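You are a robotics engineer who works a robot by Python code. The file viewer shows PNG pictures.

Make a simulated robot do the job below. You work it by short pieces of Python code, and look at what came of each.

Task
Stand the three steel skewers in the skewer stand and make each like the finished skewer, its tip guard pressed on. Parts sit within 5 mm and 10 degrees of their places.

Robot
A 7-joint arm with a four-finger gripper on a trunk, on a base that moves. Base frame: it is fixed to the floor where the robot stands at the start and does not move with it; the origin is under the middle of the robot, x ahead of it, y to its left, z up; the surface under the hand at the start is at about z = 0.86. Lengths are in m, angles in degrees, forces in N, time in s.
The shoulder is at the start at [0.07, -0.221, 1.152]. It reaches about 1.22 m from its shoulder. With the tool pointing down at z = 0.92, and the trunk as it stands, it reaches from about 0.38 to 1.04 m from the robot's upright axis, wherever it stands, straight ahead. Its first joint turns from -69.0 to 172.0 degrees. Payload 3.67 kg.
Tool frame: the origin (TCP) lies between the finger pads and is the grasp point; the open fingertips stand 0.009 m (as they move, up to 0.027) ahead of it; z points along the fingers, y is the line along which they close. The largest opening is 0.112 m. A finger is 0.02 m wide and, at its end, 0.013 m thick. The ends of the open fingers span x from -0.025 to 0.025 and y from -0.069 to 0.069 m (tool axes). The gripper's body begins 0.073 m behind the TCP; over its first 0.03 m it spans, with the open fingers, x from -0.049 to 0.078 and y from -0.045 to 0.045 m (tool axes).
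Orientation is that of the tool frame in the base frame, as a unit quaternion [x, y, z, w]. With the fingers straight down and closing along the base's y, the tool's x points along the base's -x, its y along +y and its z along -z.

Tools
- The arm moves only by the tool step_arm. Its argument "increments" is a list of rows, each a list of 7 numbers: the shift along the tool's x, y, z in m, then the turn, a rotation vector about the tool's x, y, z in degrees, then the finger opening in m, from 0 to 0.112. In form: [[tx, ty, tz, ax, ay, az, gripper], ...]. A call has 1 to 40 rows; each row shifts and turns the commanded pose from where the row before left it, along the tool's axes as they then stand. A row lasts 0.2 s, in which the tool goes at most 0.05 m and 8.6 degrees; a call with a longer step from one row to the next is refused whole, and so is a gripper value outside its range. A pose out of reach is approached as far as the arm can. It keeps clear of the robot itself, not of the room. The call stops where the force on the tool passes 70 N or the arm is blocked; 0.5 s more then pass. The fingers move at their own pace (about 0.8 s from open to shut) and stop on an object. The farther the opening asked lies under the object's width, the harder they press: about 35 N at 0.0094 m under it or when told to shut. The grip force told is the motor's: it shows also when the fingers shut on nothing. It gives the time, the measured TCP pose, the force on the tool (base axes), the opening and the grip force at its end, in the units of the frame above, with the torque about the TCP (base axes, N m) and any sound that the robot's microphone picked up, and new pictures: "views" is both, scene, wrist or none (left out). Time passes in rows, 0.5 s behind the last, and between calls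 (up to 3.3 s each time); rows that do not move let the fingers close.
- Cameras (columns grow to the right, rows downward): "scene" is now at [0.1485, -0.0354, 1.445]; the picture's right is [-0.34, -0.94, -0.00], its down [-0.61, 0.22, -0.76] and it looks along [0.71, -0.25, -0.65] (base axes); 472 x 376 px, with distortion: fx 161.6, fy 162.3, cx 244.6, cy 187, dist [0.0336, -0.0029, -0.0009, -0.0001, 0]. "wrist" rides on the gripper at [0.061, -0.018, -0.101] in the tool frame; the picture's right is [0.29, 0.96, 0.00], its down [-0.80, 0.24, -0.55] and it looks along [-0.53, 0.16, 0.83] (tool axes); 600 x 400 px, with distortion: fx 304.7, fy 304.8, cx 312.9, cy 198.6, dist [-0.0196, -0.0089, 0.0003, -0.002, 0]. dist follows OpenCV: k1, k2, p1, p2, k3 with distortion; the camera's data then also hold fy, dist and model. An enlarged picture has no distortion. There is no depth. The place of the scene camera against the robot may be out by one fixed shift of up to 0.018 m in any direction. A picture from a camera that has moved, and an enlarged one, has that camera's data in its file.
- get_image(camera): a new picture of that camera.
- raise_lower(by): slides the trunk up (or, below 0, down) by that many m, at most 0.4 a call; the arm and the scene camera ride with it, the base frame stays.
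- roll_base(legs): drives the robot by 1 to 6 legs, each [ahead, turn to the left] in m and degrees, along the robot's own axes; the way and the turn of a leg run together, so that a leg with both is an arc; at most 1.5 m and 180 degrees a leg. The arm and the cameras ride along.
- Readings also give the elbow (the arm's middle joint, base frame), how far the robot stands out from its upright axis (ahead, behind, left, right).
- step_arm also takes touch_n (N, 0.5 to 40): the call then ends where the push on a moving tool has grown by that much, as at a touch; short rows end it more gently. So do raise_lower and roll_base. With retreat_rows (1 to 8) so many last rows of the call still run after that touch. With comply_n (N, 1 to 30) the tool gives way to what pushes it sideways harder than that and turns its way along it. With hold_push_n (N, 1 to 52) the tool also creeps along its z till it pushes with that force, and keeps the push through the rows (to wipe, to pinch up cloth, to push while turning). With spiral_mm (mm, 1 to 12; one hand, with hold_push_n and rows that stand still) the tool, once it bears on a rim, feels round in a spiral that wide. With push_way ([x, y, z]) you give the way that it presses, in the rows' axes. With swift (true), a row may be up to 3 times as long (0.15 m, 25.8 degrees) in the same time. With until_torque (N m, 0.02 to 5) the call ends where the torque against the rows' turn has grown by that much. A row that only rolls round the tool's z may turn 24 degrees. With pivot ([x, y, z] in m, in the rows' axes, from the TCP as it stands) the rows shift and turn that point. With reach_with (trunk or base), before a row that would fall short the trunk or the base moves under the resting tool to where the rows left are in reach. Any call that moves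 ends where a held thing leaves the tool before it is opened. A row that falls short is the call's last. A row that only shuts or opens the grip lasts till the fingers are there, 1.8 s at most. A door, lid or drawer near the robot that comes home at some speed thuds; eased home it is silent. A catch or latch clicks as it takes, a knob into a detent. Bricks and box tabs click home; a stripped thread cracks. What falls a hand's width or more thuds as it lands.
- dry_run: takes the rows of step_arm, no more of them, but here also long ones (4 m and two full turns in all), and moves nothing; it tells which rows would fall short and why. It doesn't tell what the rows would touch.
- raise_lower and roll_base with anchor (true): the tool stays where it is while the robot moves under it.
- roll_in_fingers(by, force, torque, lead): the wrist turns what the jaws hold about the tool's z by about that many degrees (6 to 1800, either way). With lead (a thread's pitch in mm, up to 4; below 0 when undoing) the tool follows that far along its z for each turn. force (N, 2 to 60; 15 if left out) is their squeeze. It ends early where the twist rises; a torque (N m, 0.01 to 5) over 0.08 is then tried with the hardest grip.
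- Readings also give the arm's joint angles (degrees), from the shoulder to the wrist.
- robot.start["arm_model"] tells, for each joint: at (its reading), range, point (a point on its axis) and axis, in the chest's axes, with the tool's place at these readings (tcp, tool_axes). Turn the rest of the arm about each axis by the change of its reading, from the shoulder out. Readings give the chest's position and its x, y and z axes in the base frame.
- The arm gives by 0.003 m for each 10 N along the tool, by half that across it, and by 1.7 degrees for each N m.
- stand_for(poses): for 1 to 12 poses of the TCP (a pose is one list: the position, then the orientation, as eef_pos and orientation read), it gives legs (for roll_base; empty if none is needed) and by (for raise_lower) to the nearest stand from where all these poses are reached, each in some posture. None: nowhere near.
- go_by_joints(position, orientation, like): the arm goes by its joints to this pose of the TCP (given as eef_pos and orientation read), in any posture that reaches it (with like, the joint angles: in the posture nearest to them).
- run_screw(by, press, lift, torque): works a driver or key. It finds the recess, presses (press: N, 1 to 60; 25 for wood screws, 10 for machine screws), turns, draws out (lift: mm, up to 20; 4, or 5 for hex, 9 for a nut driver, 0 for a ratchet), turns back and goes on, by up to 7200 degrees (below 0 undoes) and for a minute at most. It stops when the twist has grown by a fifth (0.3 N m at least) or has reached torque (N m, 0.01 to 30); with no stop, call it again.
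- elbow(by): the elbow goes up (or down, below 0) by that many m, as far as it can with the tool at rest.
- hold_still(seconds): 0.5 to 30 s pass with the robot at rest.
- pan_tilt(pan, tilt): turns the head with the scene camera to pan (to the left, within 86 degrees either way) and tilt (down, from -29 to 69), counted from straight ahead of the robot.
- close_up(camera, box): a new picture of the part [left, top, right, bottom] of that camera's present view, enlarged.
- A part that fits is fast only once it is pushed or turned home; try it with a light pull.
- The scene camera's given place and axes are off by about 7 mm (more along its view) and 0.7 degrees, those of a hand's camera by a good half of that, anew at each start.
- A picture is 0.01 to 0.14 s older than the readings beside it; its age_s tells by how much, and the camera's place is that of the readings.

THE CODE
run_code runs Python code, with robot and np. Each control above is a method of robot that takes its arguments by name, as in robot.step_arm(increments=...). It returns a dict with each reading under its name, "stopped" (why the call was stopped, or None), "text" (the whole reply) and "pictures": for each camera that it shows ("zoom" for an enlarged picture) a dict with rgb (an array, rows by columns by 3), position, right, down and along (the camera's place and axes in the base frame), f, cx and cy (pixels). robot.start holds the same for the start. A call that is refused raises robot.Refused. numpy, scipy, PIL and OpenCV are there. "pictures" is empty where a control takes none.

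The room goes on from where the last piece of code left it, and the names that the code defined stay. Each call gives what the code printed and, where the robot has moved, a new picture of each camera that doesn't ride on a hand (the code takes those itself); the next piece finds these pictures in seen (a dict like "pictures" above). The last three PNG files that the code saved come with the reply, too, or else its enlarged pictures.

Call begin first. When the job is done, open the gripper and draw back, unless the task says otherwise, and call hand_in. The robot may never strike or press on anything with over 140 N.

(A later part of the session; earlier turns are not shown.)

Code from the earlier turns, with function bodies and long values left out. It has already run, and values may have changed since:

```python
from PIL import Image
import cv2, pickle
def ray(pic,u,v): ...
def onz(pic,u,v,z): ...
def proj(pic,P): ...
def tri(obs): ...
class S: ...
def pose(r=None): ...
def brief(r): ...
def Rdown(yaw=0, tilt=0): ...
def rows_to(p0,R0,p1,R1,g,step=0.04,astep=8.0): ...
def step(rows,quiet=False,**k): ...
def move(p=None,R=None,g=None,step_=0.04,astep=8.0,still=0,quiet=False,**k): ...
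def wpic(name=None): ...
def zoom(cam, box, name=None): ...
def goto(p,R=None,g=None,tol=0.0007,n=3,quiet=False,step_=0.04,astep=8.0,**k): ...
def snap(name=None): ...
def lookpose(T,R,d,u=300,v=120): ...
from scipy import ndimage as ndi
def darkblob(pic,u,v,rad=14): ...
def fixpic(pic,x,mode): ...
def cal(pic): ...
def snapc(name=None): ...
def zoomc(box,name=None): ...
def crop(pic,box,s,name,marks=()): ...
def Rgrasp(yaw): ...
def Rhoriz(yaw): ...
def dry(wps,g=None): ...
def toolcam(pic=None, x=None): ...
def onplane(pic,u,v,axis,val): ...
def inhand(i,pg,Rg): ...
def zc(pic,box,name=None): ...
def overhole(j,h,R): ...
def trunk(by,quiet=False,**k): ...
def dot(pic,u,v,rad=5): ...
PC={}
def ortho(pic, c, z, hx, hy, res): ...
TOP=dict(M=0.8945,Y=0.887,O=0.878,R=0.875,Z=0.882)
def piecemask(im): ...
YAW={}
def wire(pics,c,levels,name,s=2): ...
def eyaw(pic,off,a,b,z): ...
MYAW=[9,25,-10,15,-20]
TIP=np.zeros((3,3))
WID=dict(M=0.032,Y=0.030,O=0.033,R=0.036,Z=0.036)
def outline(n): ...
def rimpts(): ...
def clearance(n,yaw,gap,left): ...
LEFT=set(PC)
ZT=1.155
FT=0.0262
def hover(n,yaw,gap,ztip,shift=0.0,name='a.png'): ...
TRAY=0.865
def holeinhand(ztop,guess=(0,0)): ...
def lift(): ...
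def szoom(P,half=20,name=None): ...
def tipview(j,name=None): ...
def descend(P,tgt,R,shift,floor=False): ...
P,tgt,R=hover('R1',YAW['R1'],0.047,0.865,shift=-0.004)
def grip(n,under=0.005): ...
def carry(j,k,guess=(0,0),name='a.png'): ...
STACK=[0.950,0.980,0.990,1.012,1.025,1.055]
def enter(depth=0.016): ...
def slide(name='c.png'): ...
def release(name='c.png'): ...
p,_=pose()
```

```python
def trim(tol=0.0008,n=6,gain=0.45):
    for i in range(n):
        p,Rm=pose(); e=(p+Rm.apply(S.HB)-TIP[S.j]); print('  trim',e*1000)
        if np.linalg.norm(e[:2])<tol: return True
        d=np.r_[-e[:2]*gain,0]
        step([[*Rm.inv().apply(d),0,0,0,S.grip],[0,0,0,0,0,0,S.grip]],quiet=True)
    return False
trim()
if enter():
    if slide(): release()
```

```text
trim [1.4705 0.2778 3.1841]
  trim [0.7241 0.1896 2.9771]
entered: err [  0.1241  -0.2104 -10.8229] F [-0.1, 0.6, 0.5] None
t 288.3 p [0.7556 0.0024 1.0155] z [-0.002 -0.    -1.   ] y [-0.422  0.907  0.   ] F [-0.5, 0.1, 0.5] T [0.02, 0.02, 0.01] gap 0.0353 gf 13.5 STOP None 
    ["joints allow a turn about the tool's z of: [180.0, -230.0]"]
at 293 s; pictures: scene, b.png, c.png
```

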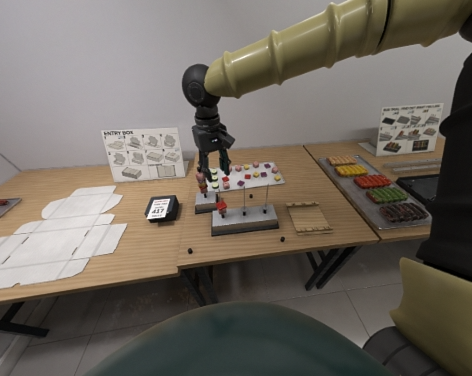

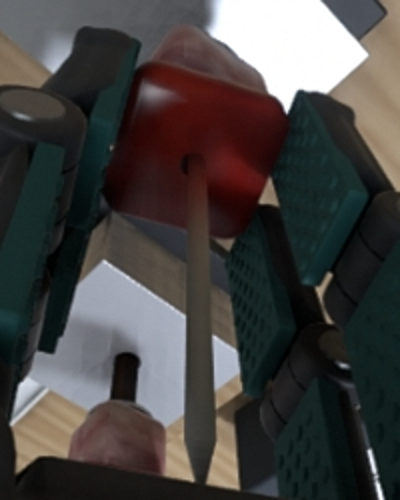

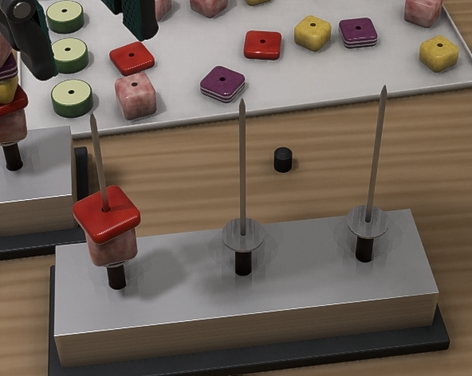

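```python
def carry(j,k,guess=(0,0),name='a.png'):
    lift(); R=Rdown(MYAW[k])
    move([TIP[j][0],TIP[j][1],ZT],R,quiet=True)
    assert abs(S.last['finger_gap']-S.gap)<0.002
    hh,uv=holeinhand(S.ztop,guess); print('hole in hand',hh)
    assert np.hypot(hh[0]-guess[0],hh[1]-guess[1])<0.004
    S.hh=hh; S.HB=np.array([hh[0],hh[1],S.zbot]); S.R=R; S.j=j; S.k=k
    goto(TIP[j]+[0,0,0.016]-R.apply(S.HB),R,n=0,quiet=True)
    goto(TIP[j]+[0,0,0.005]-R.apply(S.HB),R,tol=0.001,n=1,quiet=True,step_=0.006)
    trim()
    w=snapc()
    if name: crop(w,[220,60,420,260],3,name,list(proj(w,[TIP[j],TIP[j]-[0,0,0.04],TIP[j]-[0,0,0.08]]))+[uv])
def fetch(n,yaw,ztip,shift=0.0,extra=0.011):
    gap=WID[n[0]]+extra
    print(n,'clear',clearance(n,yaw,gap,LEFT))
    P,tgt,R=hover(n,yaw,gap,ztip,shift=shift,name=None)
    assert np.linalg.norm((P-PC[n])[:2])<0.004
    r=descend(P,tgt,R,shift); brief(r)
    if r['stopped']:
        p,_=pose()
        if p[2]-FT>ztip+0.0025: snapc('a.png'); raise RuntimeError('touched early')
        move(p+[0,0,0.0015],R,still=1,quiet=True)
    grip(n)
def piece(n,yaw,ztip,j,k,shift=0.0,extra=0.011):
    fetch(n,yaw,ztip,shift,extra); carry(j,k,guess=(-shift,0))
    if enter(0.017) and slide(): release()
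    else: szoom(TIP[j],name='c.png'); raise RuntimeError('not threaded')
piece('Y1',YAW['Y1'],0.875,0,2)
```

```text
Y1 clear [(-8.0, 'rim'), (18.8, 'M3')]
t 297.9 p [ 1.0053 -0.3216  0.9396] z [ 0.004 -0.001 -1.   ] y [-0.411  0.912 -0.003] F [0.1, -0.7, 0.5] T [0.01, 0.01, 0.01] gap 0.0409 gf 0.1 STOP None 
    ['mean force: [0.61, 0.09, 0.44]', "joints allow a turn about the tool's z of: [240.0, -180.0]"]
Y1 seen [ 1.0052 -0.3233  0.887 ] diff [ 0.2071 -1.7452]
t 301.8 p [ 1.0063 -0.3218  0.9023] z [ 0.003  0.003 -1.   ] y [-0.413  0.911  0.001] F [0.6, 0.2, 0.9] T [0.0, -0.04, 0.01] gap 0.0409 gf 0.0 STOP None 
    ['mean force: [0.13, 0.08, -0.07]', "joints allow a turn about the tool's z of: [240.0, -180.0]"]
t 302.8 p [ 1.0064 -0.3215  0.9014] z [-0.007  0.003 -1.   ] y [-0.414  0.91   0.005] F [-0.1, 0.2, 0.2] T [0.05, -0.07, 0.02] gap 0.0296 gf 14.2 STOP None 
    ['mean force: [-0.16, 0.08, 0.5]', "joints allow a turn about the tool's z of: [240.0, -180.0]"]
hole in hand [ 0.0016 -0.0007  0.0144]
  trim [-0.5687  0.3891  5.9911]
entered: err [  0.4313   0.6891 -10.9089] F [-0.2, 0.2, -1.0] None
t 316.6 p [ 0.7534 -0.0033  1.0315] z [ 0.     0.002 -1.   ] y [0.169 0.986 0.002] F [0.2, 0.8, 0.1] T [0.0, 0.0, -0.04] gap 0.029 gf 14.2 STOP None 
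    ["joints allow a turn about the tool's z of: [150.0, -270.0]"]
at 321 s; pictures: scene, a.png, b.png, c.png
```

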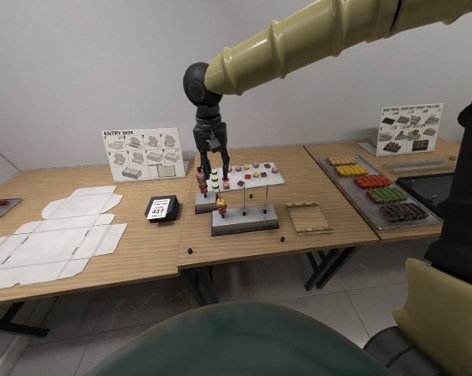

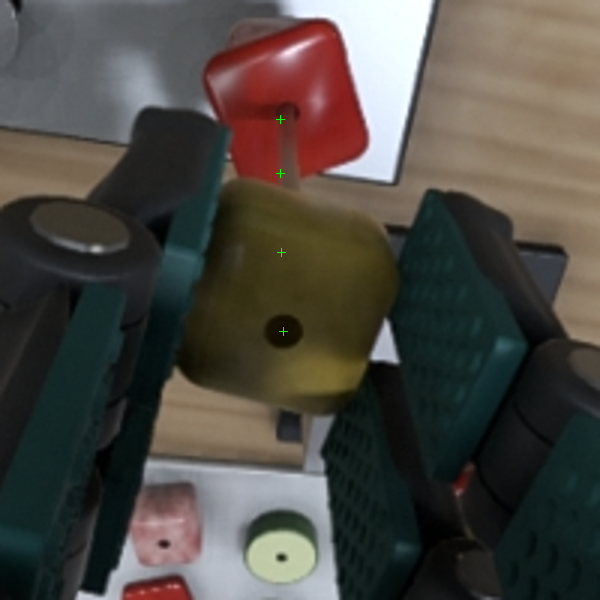

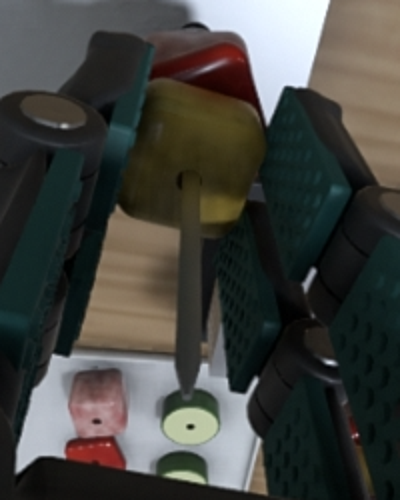

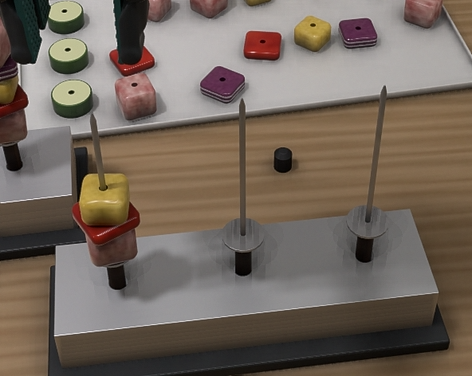

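```python
TIP[0]+=[0.0003,0.0008,0]
piece('O2',YAW['O2']-90,0.8668,0,3)
```

```text
O2 clear [(15.4, 'Y2'), (25.7, 'O3')]
t 326.2 p [ 1.0566 -0.2561  0.9338] z [ 0.003 -0.003 -1.   ] y [1.    0.    0.003] F [-0.4, 0.0, 0.6] T [-0.02, 0.02, 0.03] gap 0.0442 gf 0.0 STOP None 
    ['mean force: [0.07, 0.25, 0.25]', "joints allow a turn about the tool's z of: [110.0, -300.0]"]
O2 seen [ 1.0554 -0.2551  0.878 ] diff [-0.4109 -0.8945]
t 329.9 p [ 1.0578 -0.2533  0.894 ] z [ 0.001  0.001 -1.   ] y [1.    0.001 0.001] F [0.9, -0.4, 0.2] T [0.02, 0.03, 0.0] gap 0.0442 gf 0.2 STOP None 
    ['mean force: [0.12, -0.29, -0.01]', "joints allow a turn about the tool's z of: [110.0, -300.0]"]
t 330.9 p [ 1.0577 -0.254   0.8935] z [ 0.003 -0.    -1.   ] y [ 1.    -0.008  0.003] F [-0.7, 0.2, 0.5] T [0.02, -0.03, 0.02] gap 0.0337 gf 17.2 STOP None 
    ['mean force: [0.07, -0.17, 0.18]', "joints allow a turn about the tool's z of: [110.0, -300.0]"]
hole in hand [-0.0026 -0.0006  0.0155]
  trim [-0.2605 -0.454   6.5865]
entered: err [ -0.1605  -1.654  -11.3135] F [-0.6, 0.6, -0.5] None
t 345.4 p [ 0.7479 -0.0002  1.0426] z [ 0.006  0.003 -1.   ] y [-0.256  0.967  0.001] F [-0.2, -0.2, 0.7] T [-0.01, -0.01, -0.01] gap 0.0332 gf 17.4 STOP None 
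    ["joints allow a turn about the tool's z of: [170.0, -240.0]"]
at 349 s; pictures: scene, a.png, b.png, c.png
```

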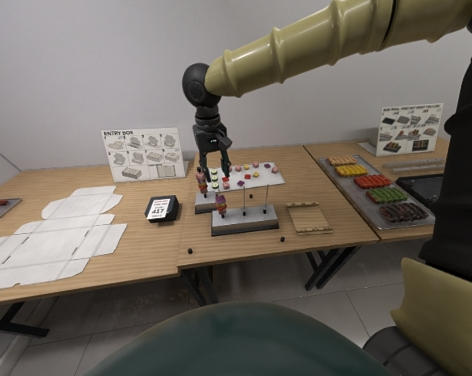

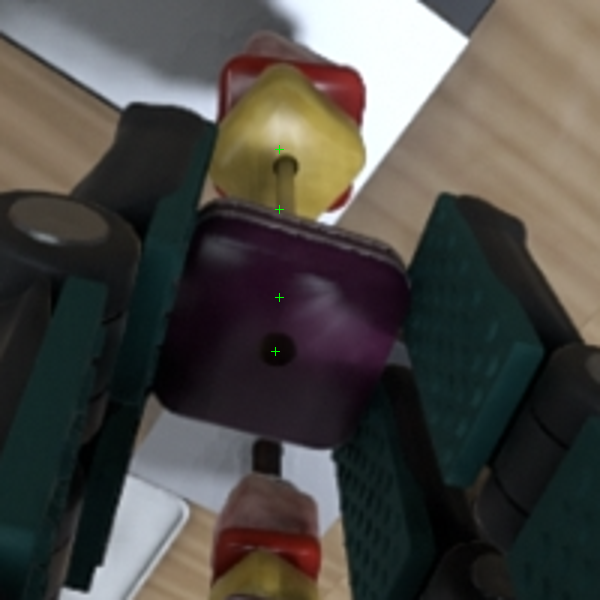

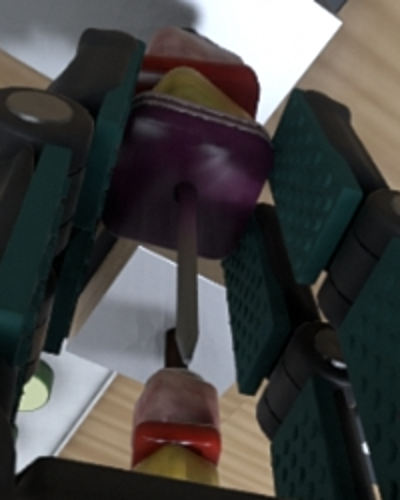

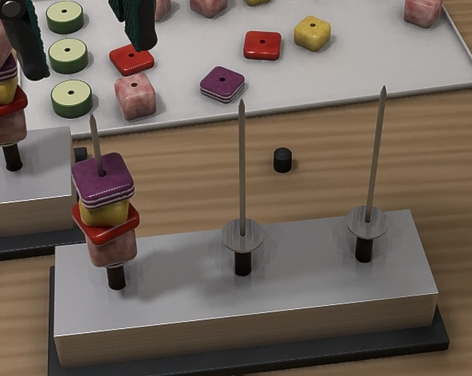

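```python
TIP[0]+=[0,0.001,0]
piece('M3',YAW['M3']+90,0.878,0,4)
```

```text
M3 clear [(-7.6, 'rim'), (15.8, 'O3')]
t 355.5 p [ 1.0771 -0.3272  0.9434] z [-0.002  0.004 -1.   ] y [-0.755  0.656  0.004] F [0.9, -0.3, 0.6] T [0.02, -0.02, 0.0] gap 0.0427 gf 0.1 STOP None 
    ['mean force: [-0.06, -0.05, -0.22]', "joints allow a turn about the tool's z of: [260.0, -150.0]"]
M3 seen [ 1.0769 -0.3293  0.8945] diff [-0.3042 -1.7852]
t 359.1 p [ 1.0781 -0.3295  0.9044] z [-0.002  0.004 -1.   ] y [-0.755  0.656  0.004] F [-0.2, 0.4, -0.1] T [0.0, 0.0, -0.05] gap 0.0427 gf 0.0 STOP None 
    ['mean force: [0.45, 0.39, 0.03]', "joints allow a turn about the tool's z of: [260.0, -150.0]"]
t 360.1 p [ 1.0785 -0.3291  0.904 ] z [-0.004  0.005 -1.   ] y [-0.748  0.664  0.006] F [-0.4, -0.5, 0.2] T [-0.01, 0.04, 0.04] gap 0.0311 gf 13.9 STOP None 
    ['mean force: [-0.22, 0.18, 0.18]', "joints allow a turn about the tool's z of: [260.0, -150.0]"]
hole in hand [ 0.0003 -0.0003  0.0095]
  trim [-0.5552 -0.6563  5.3926]
  trim [-0.4688 -0.7331  5.1934]
  trim [-0.9688  0.8669  5.1934]
  trim [1.0544 1.3806 4.8943]
  trim [-0.1552  0.9437  4.4926]
  trim [-0.1688  0.8669  4.5934]
entered: err [ -0.7552  -0.7563 -11.3074] F [-0.1, -0.7, -1.5] None
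t 376.8 p [0.7505 0.0018 1.0666] z [ 0.007  0.005 -1.   ] y [0.343 0.939 0.007] F [0.2, 0.7, 0.5] T [-0.01, -0.02, 0.02] gap 0.0311 gf 13.9 STOP None 
    ["joints allow a turn about the tool's z of: [140.0, -280.0]"]
at 380 s; pictures: scene, a.png, b.png, c.png
```

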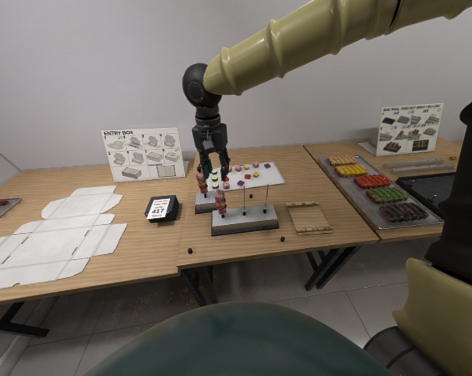

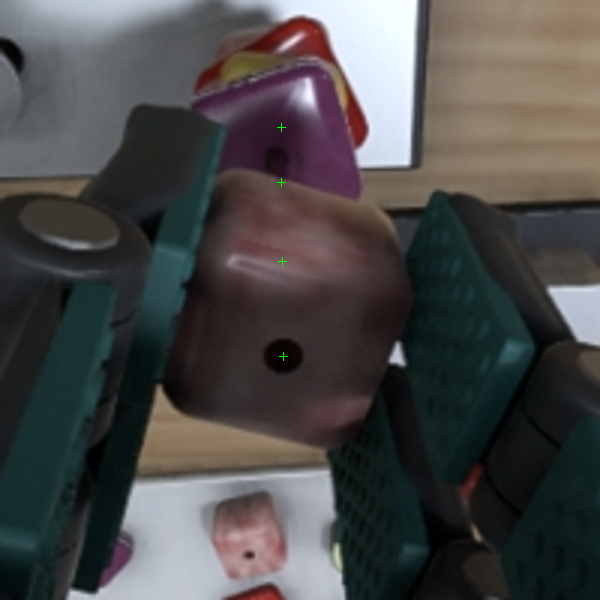

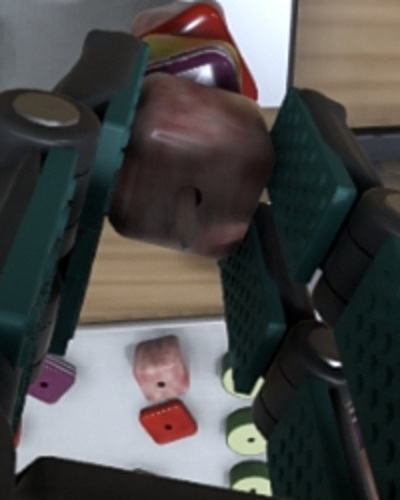

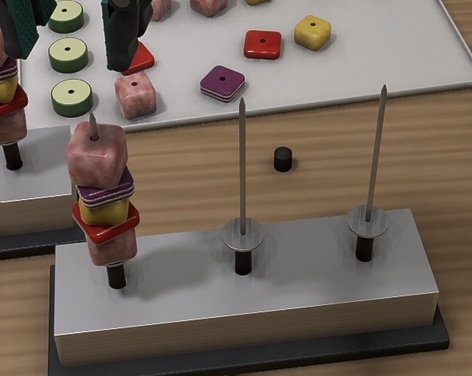

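```python
def trim(tol=0.0010,n=5,gain=0.4):
    for i in range(n):
        p,Rm=pose(); e=(p+Rm.apply(S.HB)-TIP[S.j])
        if np.linalg.norm(e[:2])<tol: break
        d=np.r_[-e[:2]*gain,0]
        step([[*Rm.inv().apply(d),0,0,0,S.grip],[0,0,0,0,0,0,S.grip]],quiet=True)
    p,Rm=pose(); print('  trimmed',(p+Rm.apply(S.HB)-TIP[S.j])*1000)
piece('M4',YAW['M4'],0.878,1,0)
```

```text
M4 clear [(-6.0, 'rim'), (4.9, 'Y3')]
t 386.2 p [ 1.151  -0.2267  0.9456] z [-0.    -0.006 -1.   ] y [-0.484  0.875 -0.005] F [0.4, 0.0, 0.5] T [0.04, 0.02, -0.02] gap 0.0426 gf 0.1 STOP None 
    ['mean force: [0.05, -0.21, 0.58]', "joints allow a turn about the tool's z of: [220.0, -170.0]"]
M4 seen [ 1.1522 -0.2273  0.8945] diff [ 2.4623 -1.1671]
t 390.2 p [ 1.1501 -0.2263  0.9041] z [ 0.001  0.002 -1.   ] y [-0.486  0.874  0.001] F [-0.2, 0.0, 0.0] T [-0.01, -0.02, 0.0] gap 0.0426 gf 0.0 STOP None 
    ['mean force: [-0.08, 0.05, -0.23]', "joints allow a turn about the tool's z of: [220.0, -170.0]"]
t 391.2 p [ 1.1504 -0.2267  0.9037] z [ 0.001  0.002 -1.   ] y [-0.486  0.874  0.001] F [-0.4, -0.2, 0.6] T [-0.04, -0.01, 0.0] gap 0.0314 gf 14.9 STOP None 
    ['mean force: [-0.08, -0.32, 0.33]', "joints allow a turn about the tool's z of: [220.0, -170.0]"]
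hole in hand [-0.0002 -0.0006  0.0092]
  trimmed [-0.2166  0.7216  4.3297]
entered: err [  0.2834  -1.3784 -11.7703] F [0.4, 0.5, -0.7] None
t 407.6 p [ 0.748  -0.0893  1.0116] z [-0.006  0.002 -1.   ] y [-0.159  0.987  0.002] F [0.1, 0.3, -0.8] T [-0.02, -0.05, -0.01] gap 0.0314 gf 14.3 STOP None 
    ["joints allow a turn about the tool's z of: [180.0, -240.0]"]
at 412 s; pictures: scene, a.png, b.png, c.png
```

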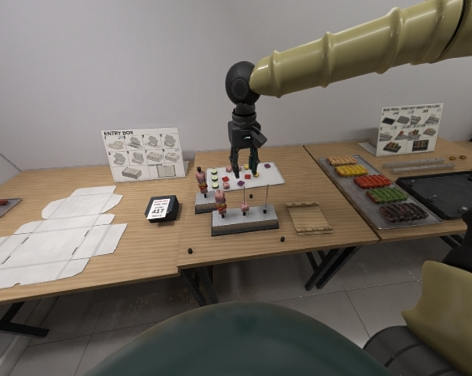

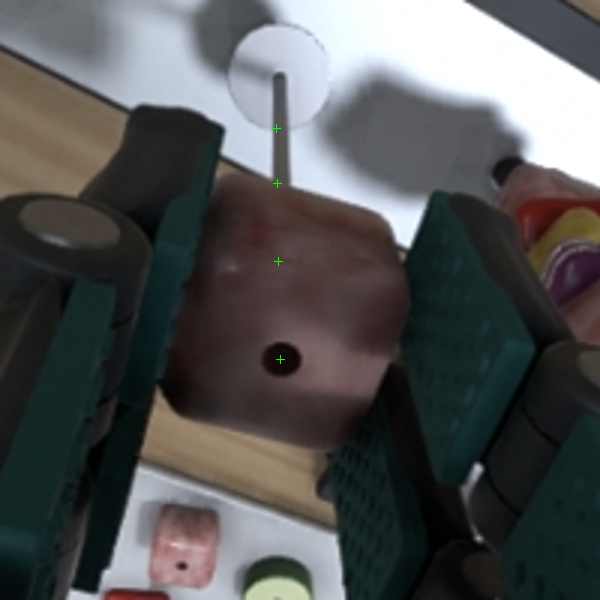

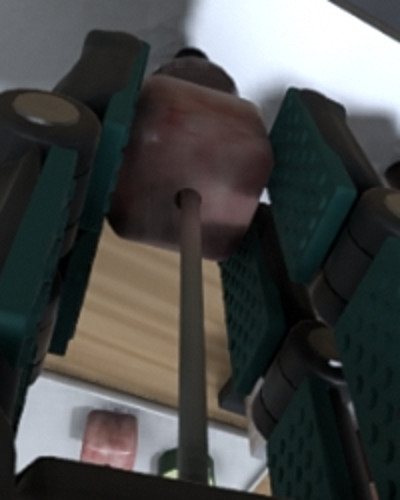

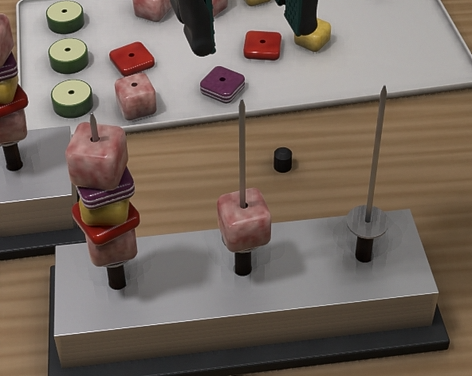

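```python
assert S.n=='M4' and S.last['grip_force']<2 and pose()[0][2]>1.13
piece('R2',YAW['R2']+90,0.8668,1,1,extra=0.010)
```

```text
R2 clear [(9.1, 'Y2'), (9.5, 'O1')]
t 416.5 p [ 1.0535 -0.1561  0.9328] z [ 0.002  0.001 -1.   ] y [-0.969  0.248 -0.001] F [0.4, 0.1, -1.6] T [0.01, -0.01, 0.03] gap 0.046 gf 0.0 STOP None 
    ['mean force: [0.36, 0.51, -0.55]', "joints allow a turn about the tool's z of: [260.0, -140.0]"]
R2 seen [ 1.0538 -0.1568  0.875 ] diff [0.4805 0.1675]
t 420.2 p [ 1.0524 -0.1577  0.892 ] z [-0.002 -0.004 -1.   ] y [-0.968  0.251  0.001] F [-0.3, 0.5, -0.5] T [-0.03, -0.04, -0.01] gap 0.046 gf 0.0 STOP None 
    ['mean force: [-0.27, 0.48, 0.04]', "joints allow a turn about the tool's z of: [260.0, -140.0]"]
t 421.2 p [ 1.054  -0.1572  0.8924] z [-0.002 -0.004 -1.   ] y [-0.968  0.251  0.001] F [-0.4, -0.5, 0.4] T [0.0, -0.01, 0.01] gap 0.0352 gf 14.1 STOP None 
    ['mean force: [-0.1, 0.1, 0.37]', "joints allow a turn about the tool's z of: [260.0, -140.0]"]
hole in hand [-0.0009 -0.0005  0.0174]
  trimmed [-0.62   -0.5874  5.4304]
entered: err [ -0.7662  -0.169  -13.1676] F [-0.2, -0.3, -1.2] None
t 435.6 p [ 0.7494 -0.0912  1.0127] z [ 0.  0. -1.] y [-0.416  0.909  0.   ] F [-0.7, 0.7, -0.3] T [0.01, -0.04, -0.02] gap 0.0352 gf 14.1 STOP None 
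    ["joints allow a turn about the tool's z of: [200.0, -230.0]"]
at 440 s; pictures: scene, a.png, b.png, c.png
```

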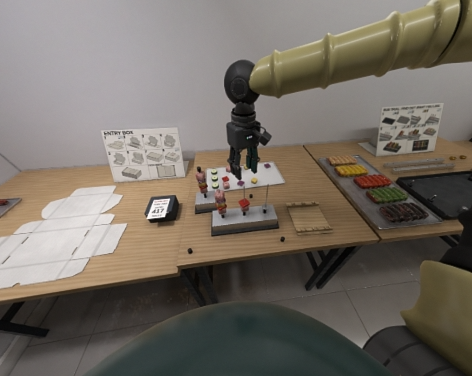

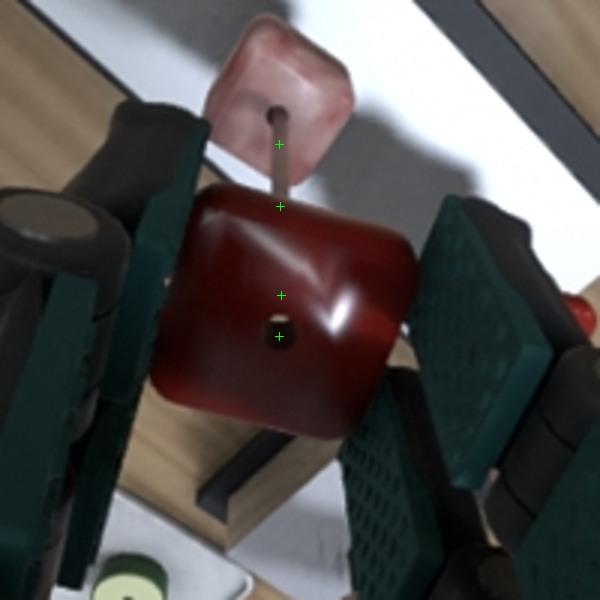

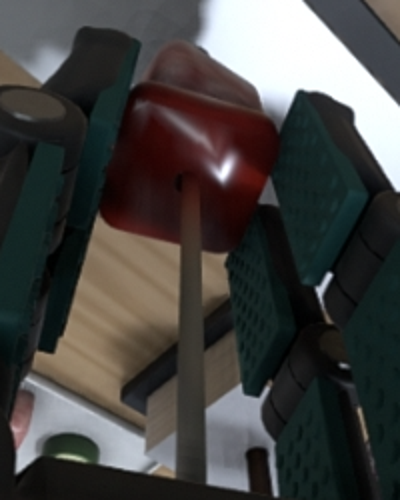

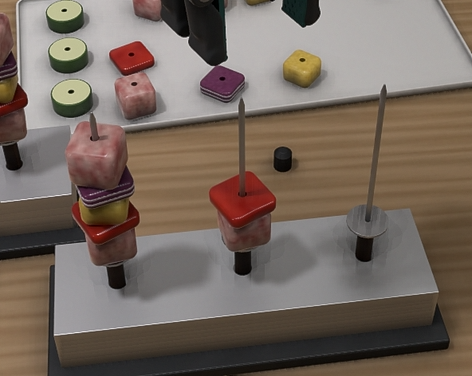

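```python
move([0.85,-0.12,ZT],Rdown(0),g=0.112,quiet=True)
goto([1.0,-0.16,1.12],Rdown(0),n=0)
tv=snapc(); 
crop(tv,[130,0,560,260],2,'a.png',[proj(tv,PC[n])[0] for n in LEFT])
print(LEFT)
```

```text
t 442.9 p [ 0.9986 -0.1667  1.1215] z [-0.002  0.    -1.   ] y [ 0.002  1.    -0.   ] F [-0.6, 0.1, -0.1] T [0.02, -0.03, 0.02] gap 0.1116 gf 0.1 STOP None 
    ['mean force: [0.27, 0.0, -0.04]', "joints allow a turn about the tool's z of: [180.0, -220.0]"]
{'M2', 'Y2', 'Z2', 'R3', 'Z1', 'O3', 'M6', 'O1', 'Y3', 'M5', 'Z3'}
at 443 s; pictures: scene, a.png
```

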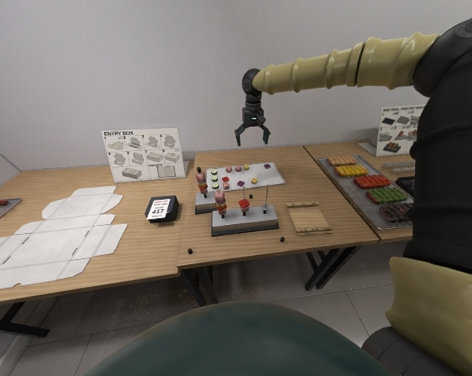

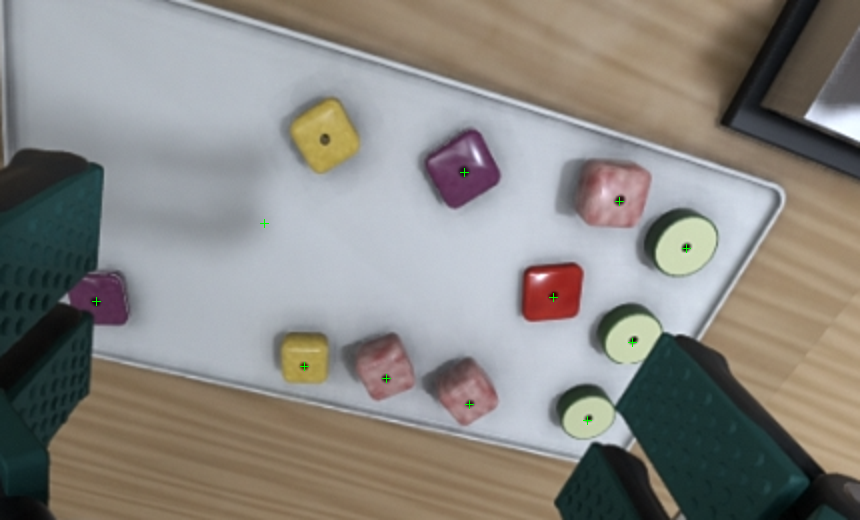

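```python
uv=dot(tv,325/2+130,139/2); P=onz(tv,*uv,TOP['Y']); print(P,P-PC['Y2']); PC['Y2']=P
def getyaw(pic,n,name='b.png'):
    z=TOP[n[0]]; im=ortho(pic,PC[n],z-0.002,0.03,0.03,0.00025)
    m=piecemask(im); m=ndi.binary_fill_holes(ndi.binary_closing(m,iterations=3)); m=ndi.binary_opening(m,iterations=4)
    lab,k=ndi.label(m); m=lab==lab[120,120]
    (cx,cy),(w,h),a=cv2.minAreaRect(np.argwhere(m)[:,::-1].astype(np.float32))
    cv2.polylines(im,[cv2.boxPoints(((cx,cy),(w,h),a)).astype(np.int32)],True,(0,255,0),1); Image.fromarray(im).save(name)
    return (-a+45)%90-45,w/4,h/4
y=getyaw(tv,'Y2'); print(y); YAW['Y2']=y[0]
for yy in (y[0],y[0]+90): print(yy,clearance('Y2',yy,0.041,LEFT))
```

```text
[ 1.0034 -0.187   0.887 ] [-0.0528  0.0208 -0.0003]
(-42.87890625, 31.497034072875977, 31.588634490966797)
-42.87890625 [(-1.9, 'rim'), (15.1, 'O1')]
47.12109375 [(-1.7, 'rim'), (14.4, 'O1')]
at 443 s; pictures: b.png
```

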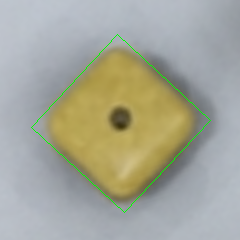

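```python
piece('Y2',YAW['Y2'],0.875,1,2)
```

```text
Y2 clear [(-1.9, 'rim'), (15.1, 'O1')]
t 445.4 p [ 1.0035 -0.1883  0.9409] z [-0.001 -0.002 -1.   ] y [ 0.684  0.729 -0.002] F [1.1, -0.3, -0.7] T [-0.01, 0.01, 0.02] gap 0.0412 gf 0.2 STOP None 
    ['mean force: [-0.14, -0.26, 0.05]', "joints allow a turn about the tool's z of: [150.0, -260.0]"]
Y2 seen [ 1.0042 -0.1881  0.887 ] diff [ 0.7286 -1.0585]
t 449.6 p [ 1.0043 -0.1871  0.9012] z [-0.003  0.003 -1.   ] y [0.684 0.729 0.   ] F [0.1, 0.3, -0.8] T [-0.04, 0.02, -0.02] gap 0.0412 gf 0.1 STOP None 
    ['mean force: [-0.2, -0.41, -0.46]', "joints allow a turn about the tool's z of: [150.0, -260.0]"]
t 450.6 p [ 1.0033 -0.1872  0.9019] z [-0.005 -0.007 -1.   ] y [ 0.684  0.729 -0.008] F [0.5, 0.2, -0.5] T [-0.04, 0.02, 0.0] gap 0.0292 gf 12.9 STOP None 
    ['mean force: [0.03, -0.13, 0.05]', "joints allow a turn about the tool's z of: [150.0, -260.0]"]
hole in hand [-0.0005 -0.0005  0.0149]
  trimmed [-0.1712 -0.6739  5.7258]
entered: err [  0.7288  -1.0739 -11.7742] F [0.3, 0.2, -0.1] None
t 465.4 p [ 0.7483 -0.0884  1.0276] z [-0.    -0.004 -1.   ] y [ 0.177  0.984 -0.004] F [0.4, -0.9, -0.2] T [-0.03, -0.02, 0.0] gap 0.0292 gf 12.8 STOP None 
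    ["joints allow a turn about the tool's z of: [160.0, -260.0]"]
at 469 s; pictures: scene, a.png, b.png, c.png
```

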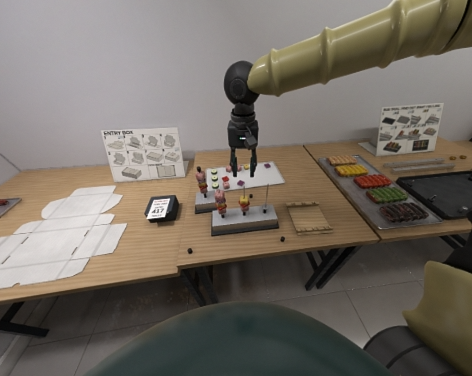

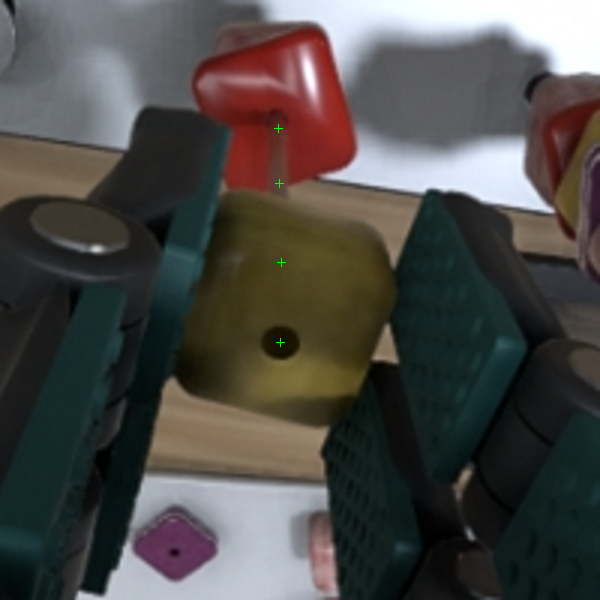

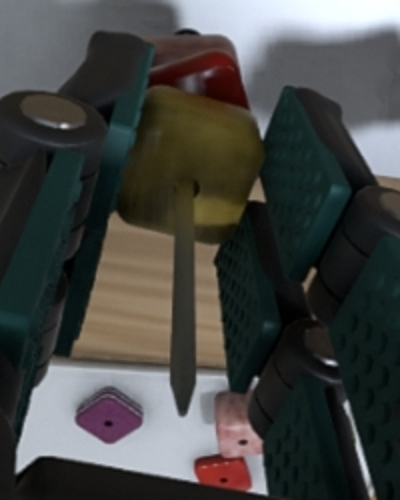

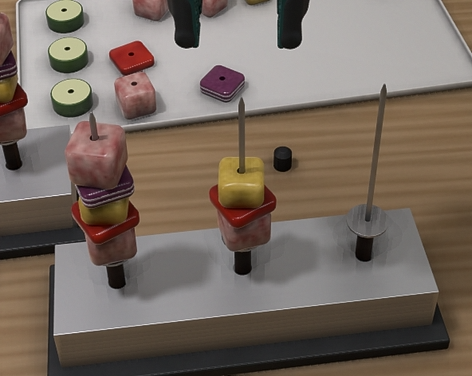

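```python
piece('O3',YAW['O3'],0.8668,1,3)
```

```text
O3 clear [(11.3, 'rim'), (75.4, 'Y3')]
t 475.2 p [ 1.1371 -0.2998  0.9325] z [ 0.002  0.    -1.   ] y [-0.244  0.97  -0.   ] F [-0.4, 0.1, 0.3] T [0.02, 0.01, 0.0] gap 0.0441 gf 0.0 STOP None 
    ['mean force: [-0.4, 0.66, 0.05]', "joints allow a turn about the tool's z of: [170.0, -180.0]"]
O3 seen [ 1.139  -0.2999  0.878 ] diff [ 2.1558 -2.458 ]
t 479.1 p [ 1.1381 -0.2984  0.8912] z [-0.     0.004 -1.   ] y [-0.244  0.97   0.004] F [-0.5, 0.7, -1.0] T [-0.02, 0.01, 0.01] gap 0.0441 gf 0.0 STOP None 
    ['mean force: [0.42, -0.08, -0.24]', "joints allow a turn about the tool's z of: [170.0, -180.0]"]
t 480.1 p [ 1.1382 -0.2993  0.8922] z [-0.     0.004 -1.   ] y [-0.244  0.97   0.004] F [0.5, 0.3, 0.1] T [0.0, 0.01, -0.01] gap 0.0334 gf 17.4 STOP None 
    ['mean force: [-0.04, 0.28, 0.16]', "joints allow a turn about the tool's z of: [170.0, -180.0]"]
hole in hand [ 0.     -0.0006  0.0142]
  trimmed [0.0927 0.012  5.2317]
entered: err [  0.9388  -0.195  -10.0684] F [0.6, 0.1, -0.4] None
t 493.1 p [ 0.7487 -0.0887  1.0429] z [-0.001  0.006 -1.   ] y [-0.266  0.964  0.006] F [0.2, 0.1, 0.1] T [-0.02, 0.03, 0.03] gap 0.0334 gf 17.1 STOP None 
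    ["joints allow a turn about the tool's z of: [190.0, -240.0]"]
at 497 s; pictures: scene, a.png, b.png, c.png
```

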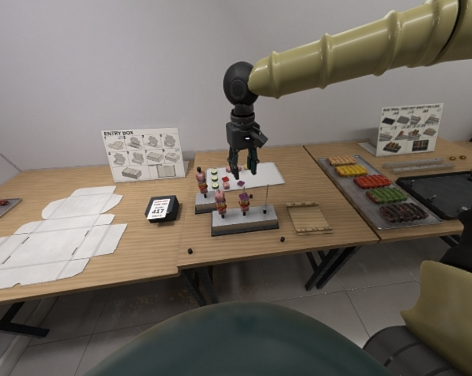

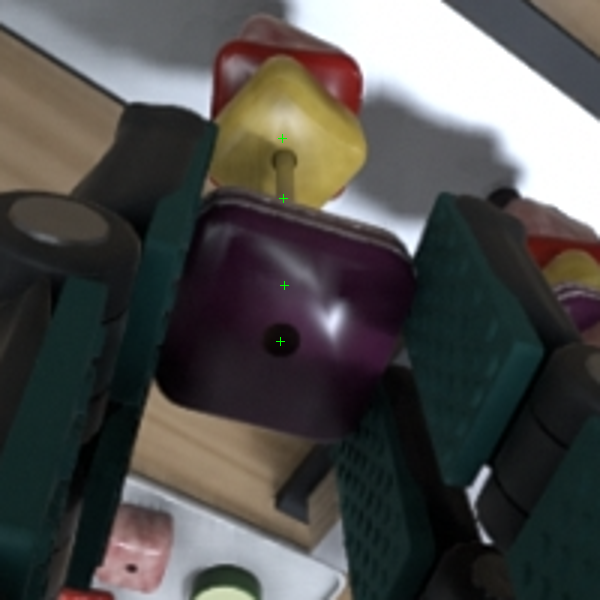

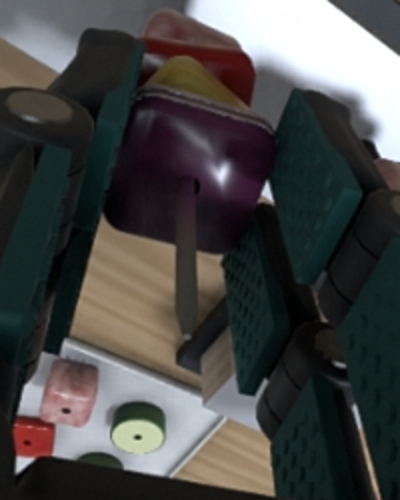

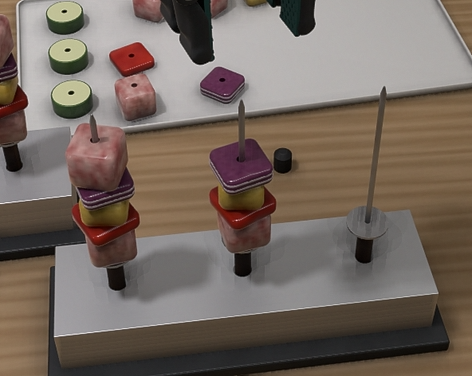

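```python
piece('M6',YAW['M6']+90,0.878,1,4,extra=0.010)
```

```text
M6 clear [(-0.9, 'rim'), (6.9, 'M5')]
t 502.3 p [ 1.1343 -0.0545  0.9449] z [ 0.004  0.002 -1.   ] y [-0.82   0.572 -0.002] F [-0.4, -0.2, 0.8] T [0.03, 0.0, 0.01] gap 0.0415 gf 0.1 STOP None 
    ['mean force: [-0.24, -0.07, 0.06]', "joints allow a turn about the tool's z of: [230.0, -160.0]"]
M6 seen [ 1.1331 -0.0546  0.8945] diff [ 0.9467 -0.2811]
t 506.2 p [ 1.1318 -0.0549  0.904 ] z [ 0.001 -0.006 -1.   ] y [-0.819  0.573 -0.004] F [0.1, 0.3, -0.3] T [0.0, -0.03, 0.02] gap 0.0415 gf 0.0 STOP None 
    ['mean force: [-0.3, 0.03, 0.25]', "joints allow a turn about the tool's z of: [230.0, -160.0]"]
t 507.2 p [ 1.1329 -0.0541  0.9046] z [ 0.001 -0.006 -1.   ] y [-0.819  0.573 -0.004] F [-0.4, 0.2, 1.1] T [0.01, 0.04, 0.01] gap 0.0315 gf 13.7 STOP None 
    ['mean force: [-0.22, 0.0, 0.38]', "joints allow a turn about the tool's z of: [230.0, -160.0]"]
hole in hand [ 0.0002 -0.0006  0.0101]
  trimmed [-0.4317 -0.2566  5.3299]
entered: err [ -0.6317   0.0434 -12.0701] F [0.3, 0.5, -0.2] None
t 519.6 p [ 0.7496 -0.0872  1.0667] z [ 0.002 -0.    -1.   ] y [0.341 0.94  0.   ] F [-0.3, 0.0, -1.0] T [0.01, -0.01, -0.01] gap 0.0315 gf 13.9 STOP None 
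    ["joints allow a turn about the tool's z of: [150.0, -270.0]"]
at 524 s; pictures: scene, a.png, b.png, c.png
```

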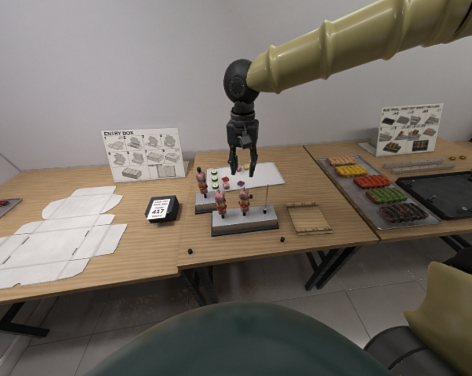

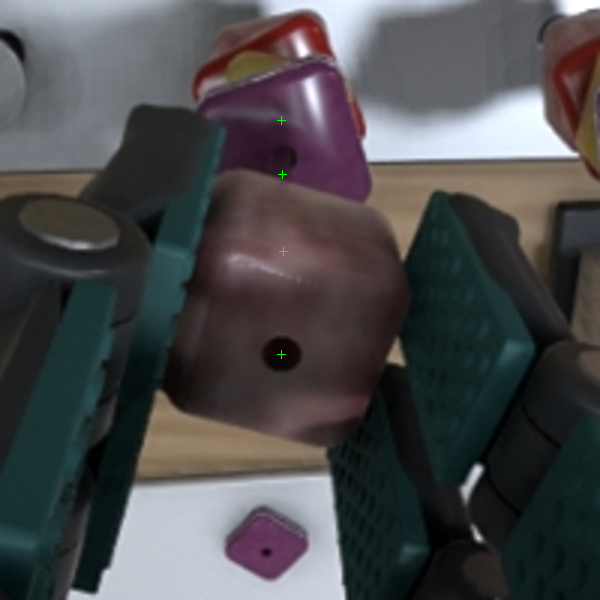

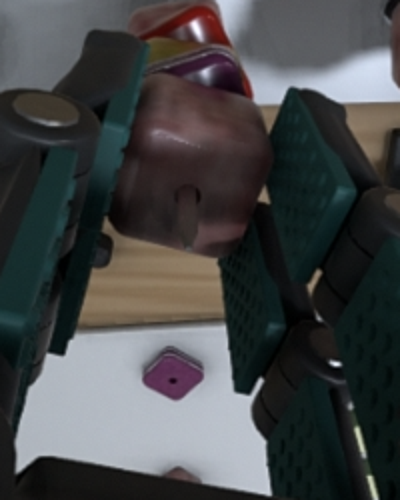

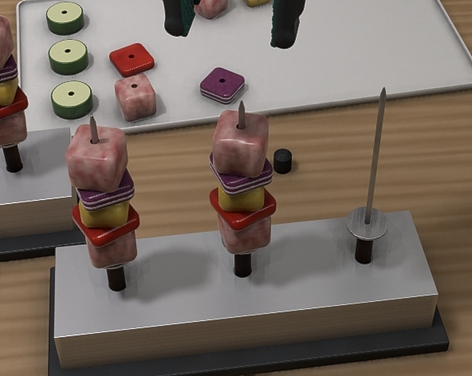

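```python
piece('M2',YAW['M2']+90,0.878,2,0,extra=0.010)
```

```text
M2 clear [(-7.8, 'rim'), (8.8, 'Z1')]
t 529.7 p [ 0.9849 -0.0264  0.9435] z [-0.004 -0.002 -1.   ] y [-0.962 -0.273  0.004] F [0.5, 0.2, 0.2] T [0.0, 0.0, 0.01] gap 0.0421 gf 0.0 STOP None 
    ['mean force: [0.01, 0.21, 0.03]', "joints allow a turn about the tool's z of: [270.0, -120.0]"]
M2 seen [ 0.9863 -0.026   0.8945] diff [1.2182 1.4501]
t 533.0 p [ 0.9861 -0.0271  0.9039] z [-0.004  0.001 -1.   ] y [-0.962 -0.273  0.004] F [0.6, -0.2, 0.1] T [-0.02, 0.02, 0.02] gap 0.0421 gf 0.0 STOP None 
    ['mean force: [-0.39, -0.47, -0.15]', "joints allow a turn about the tool's z of: [270.0, -120.0]"]
t 534.0 p [ 0.9865 -0.0257  0.9053] z [ 0.002 -0.001 -1.   ] y [-0.962 -0.273 -0.001] F [0.2, 0.9, 0.7] T [0.03, -0.05, 0.02] gap 0.031 gf 14.3 STOP None 
    ['mean force: [0.06, 0.53, 0.58]', "joints allow a turn about the tool's z of: [270.0, -120.0]"]
hole in hand [-0.0014 -0.0005  0.0108]
  trimmed [ 0.6202 -0.4817  4.6281]
entered: err [ -0.1994  -0.6754 -12.1689] F [-0.1, 0.1, 0.3] None
t 549.7 p [ 0.7471 -0.178   1.0132] z [-0.002  0.002 -1.   ] y [-0.157  0.988  0.002] F [-0.6, 0.8, -1.0] T [0.02, 0.01, 0.03] gap 0.031 gf 13.8 STOP None 
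    ["joints allow a turn about the tool's z of: [200.0, -230.0]"]
at 554 s; pictures: scene, a.png, b.png, c.png
```

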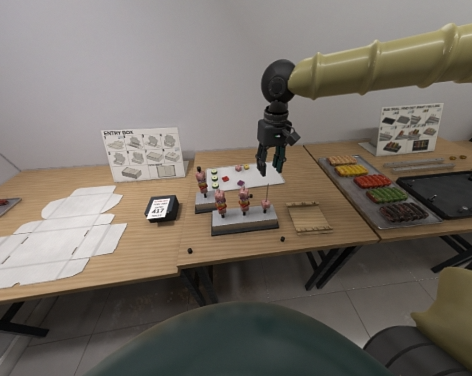

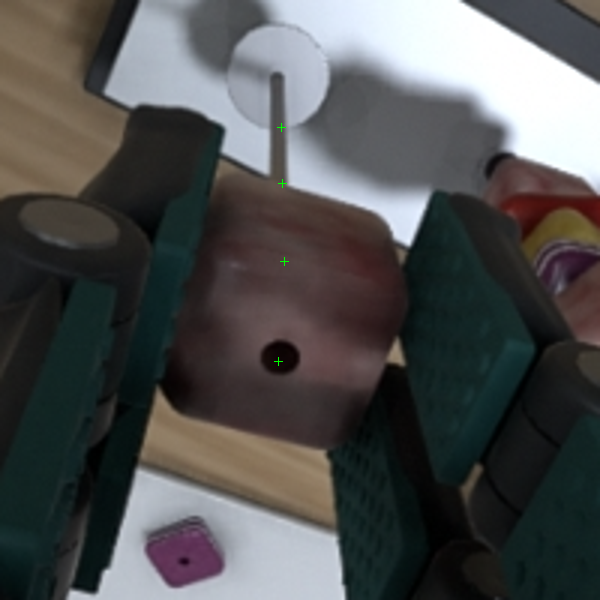

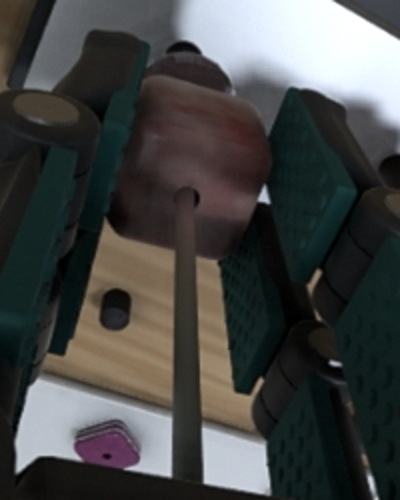

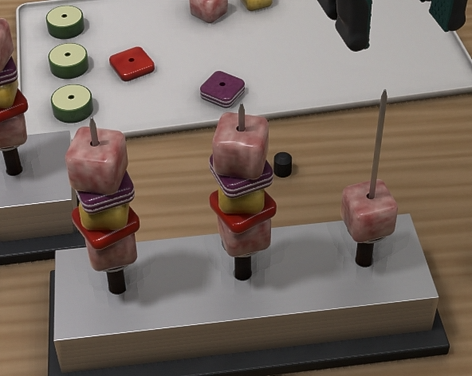

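```python
piece('R3',YAW['R3']+90,0.8668,2,1,extra=0.010)
```

```text
R3 clear [(8.4, 'Z2'), (31.0, 'Z1')]
t 559.8 p [ 1.0537 -0.0283  0.932 ] z [-0.001 -0.002 -1.   ] y [-0.929 -0.371  0.002] F [0.7, 0.0, -0.4] T [-0.01, -0.01, 0.02] gap 0.0461 gf 0.0 STOP None 
    ['mean force: [0.37, 0.55, 0.02]', "joints allow a turn about the tool's z of: [280.0, -110.0]"]
R3 seen [ 1.0536 -0.0272  0.875 ] diff [0.5829 0.3258]
t 563.6 p [ 1.0529 -0.0268  0.8931] z [-0.003 -0.001 -1.   ] y [-0.929 -0.371  0.003] F [0.0, -0.9, 0.4] T [0.02, 0.04, -0.02] gap 0.0461 gf 0.1 STOP None 
    ['mean force: [0.12, -0.33, -0.02]', "joints allow a turn about the tool's z of: [280.0, -110.0]"]
t 564.6 p [ 1.0526 -0.0275  0.893 ] z [ 0.006  0.001 -1.   ] y [-0.929 -0.371 -0.006] F [0.6, 0.7, 0.0] T [-0.04, 0.02, -0.01] gap 0.0353 gf 13.7 STOP None 
    ['mean force: [0.07, -0.11, -0.13]', "joints allow a turn about the tool's z of: [280.0, -110.0]"]
hole in hand [-0.0008 -0.0005  0.018 ]
  trimmed [0.9276 0.1732 4.1277]
entered: err [  1.5276   0.3732 -12.0723] F [0.7, 0.5, -0.3] None
t 580.2 p [ 0.746  -0.1798  1.0136] z [ 0.009  0.004 -1.   ] y [-0.422  0.907 -0.   ] F [-0.4, -0.2, 0.4] T [-0.03, 0.02, 0.01] gap 0.0353 gf 14.8 STOP None 
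    ["joints allow a turn about the tool's z of: [210.0, -220.0]"]
at 584 s; pictures: scene, a.png, b.png, c.png
```

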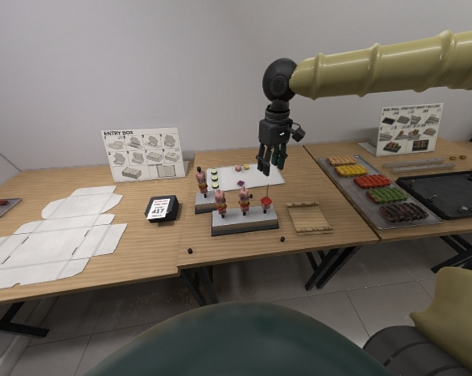

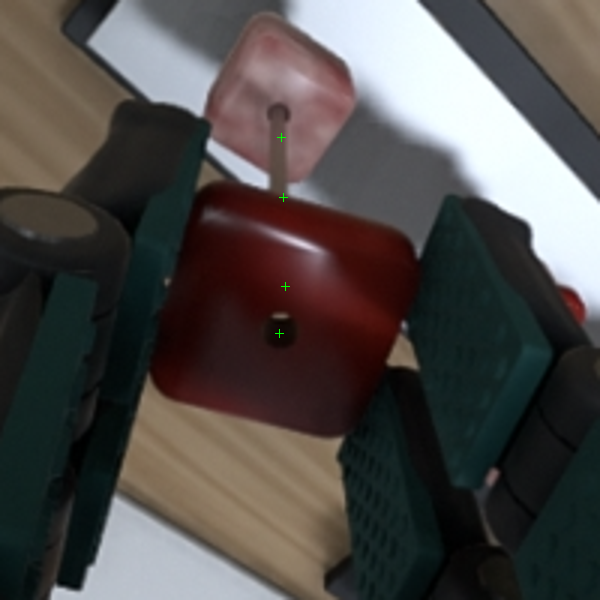

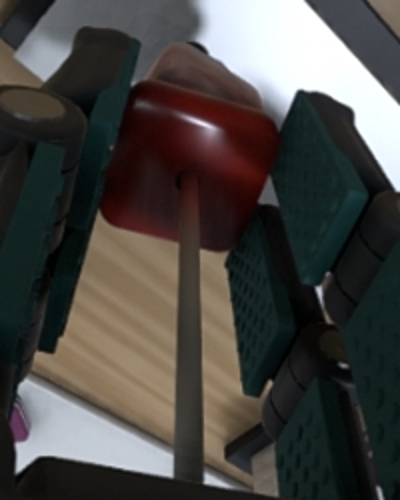

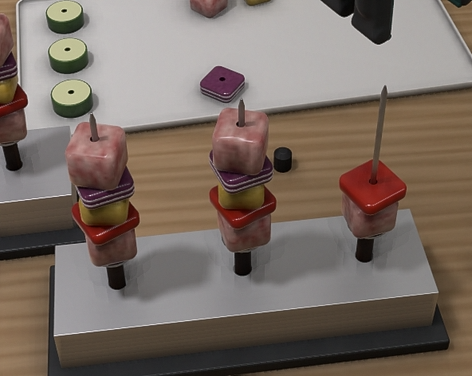

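```python
TIP[2]+=[0,-0.0005,0]
piece('Y3',YAW['Y3']-90,0.875,2,2)
```

```text
Y3 clear [(-2.2, 'rim'), (16.6, 'M5')]
t 590.6 p [ 1.139  -0.1636  0.9394] z [-0.002 -0.003 -1.   ] y [ 0.967  0.255 -0.003] F [-0.1, 0.0, -0.1] T [0.0, 0.03, -0.03] gap 0.0408 gf 0.1 STOP None 
    ['mean force: [0.01, 0.09, -0.19]', "joints allow a turn about the tool's z of: [110.0, -280.0]"]
Y3 seen [ 1.14   -0.1639  0.887 ] diff [0.0672 0.3257]
t 594.3 p [ 1.1398 -0.1648  0.9025] z [-0.002 -0.003 -1.   ] y [ 0.969  0.248 -0.003] F [-0.7, -0.4, -0.6] T [-0.01, 0.04, 0.01] gap 0.0408 gf 0.1 STOP None 
    ['mean force: [-0.12, 0.18, 0.35]', "joints allow a turn about the tool's z of: [110.0, -280.0]"]
t 595.3 p [ 1.1403 -0.1652  0.9017] z [-0.006 -0.001 -1.   ] y [ 0.967  0.255 -0.006] F [-0.1, 0.1, 0.9] T [0.0, 0.01, 0.03] gap 0.0293 gf 14.0 STOP None 
    ['mean force: [-0.32, -0.21, 0.13]', "joints allow a turn about the tool's z of: [110.0, -280.0]"]
hole in hand [ 0.0004 -0.0006  0.0147]
  trimmed [-0.261  -0.2381  4.0326]
entered: err [ -0.0685   0.8898 -10.7658] F [0.0, 0.4, 0.5] None
t 612.3 p [ 0.7488 -0.1773  1.0302] z [ 0.002 -0.002 -1.   ] y [ 0.177  0.984 -0.002] F [-1.7, -0.3, 0.2] T [0.03, 0.0, 0.0] gap 0.0293 gf 14.4 STOP None 
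    ["joints allow a turn about the tool's z of: [180.0, -250.0]"]
at 616 s; pictures: scene, a.png, b.png, c.png
```

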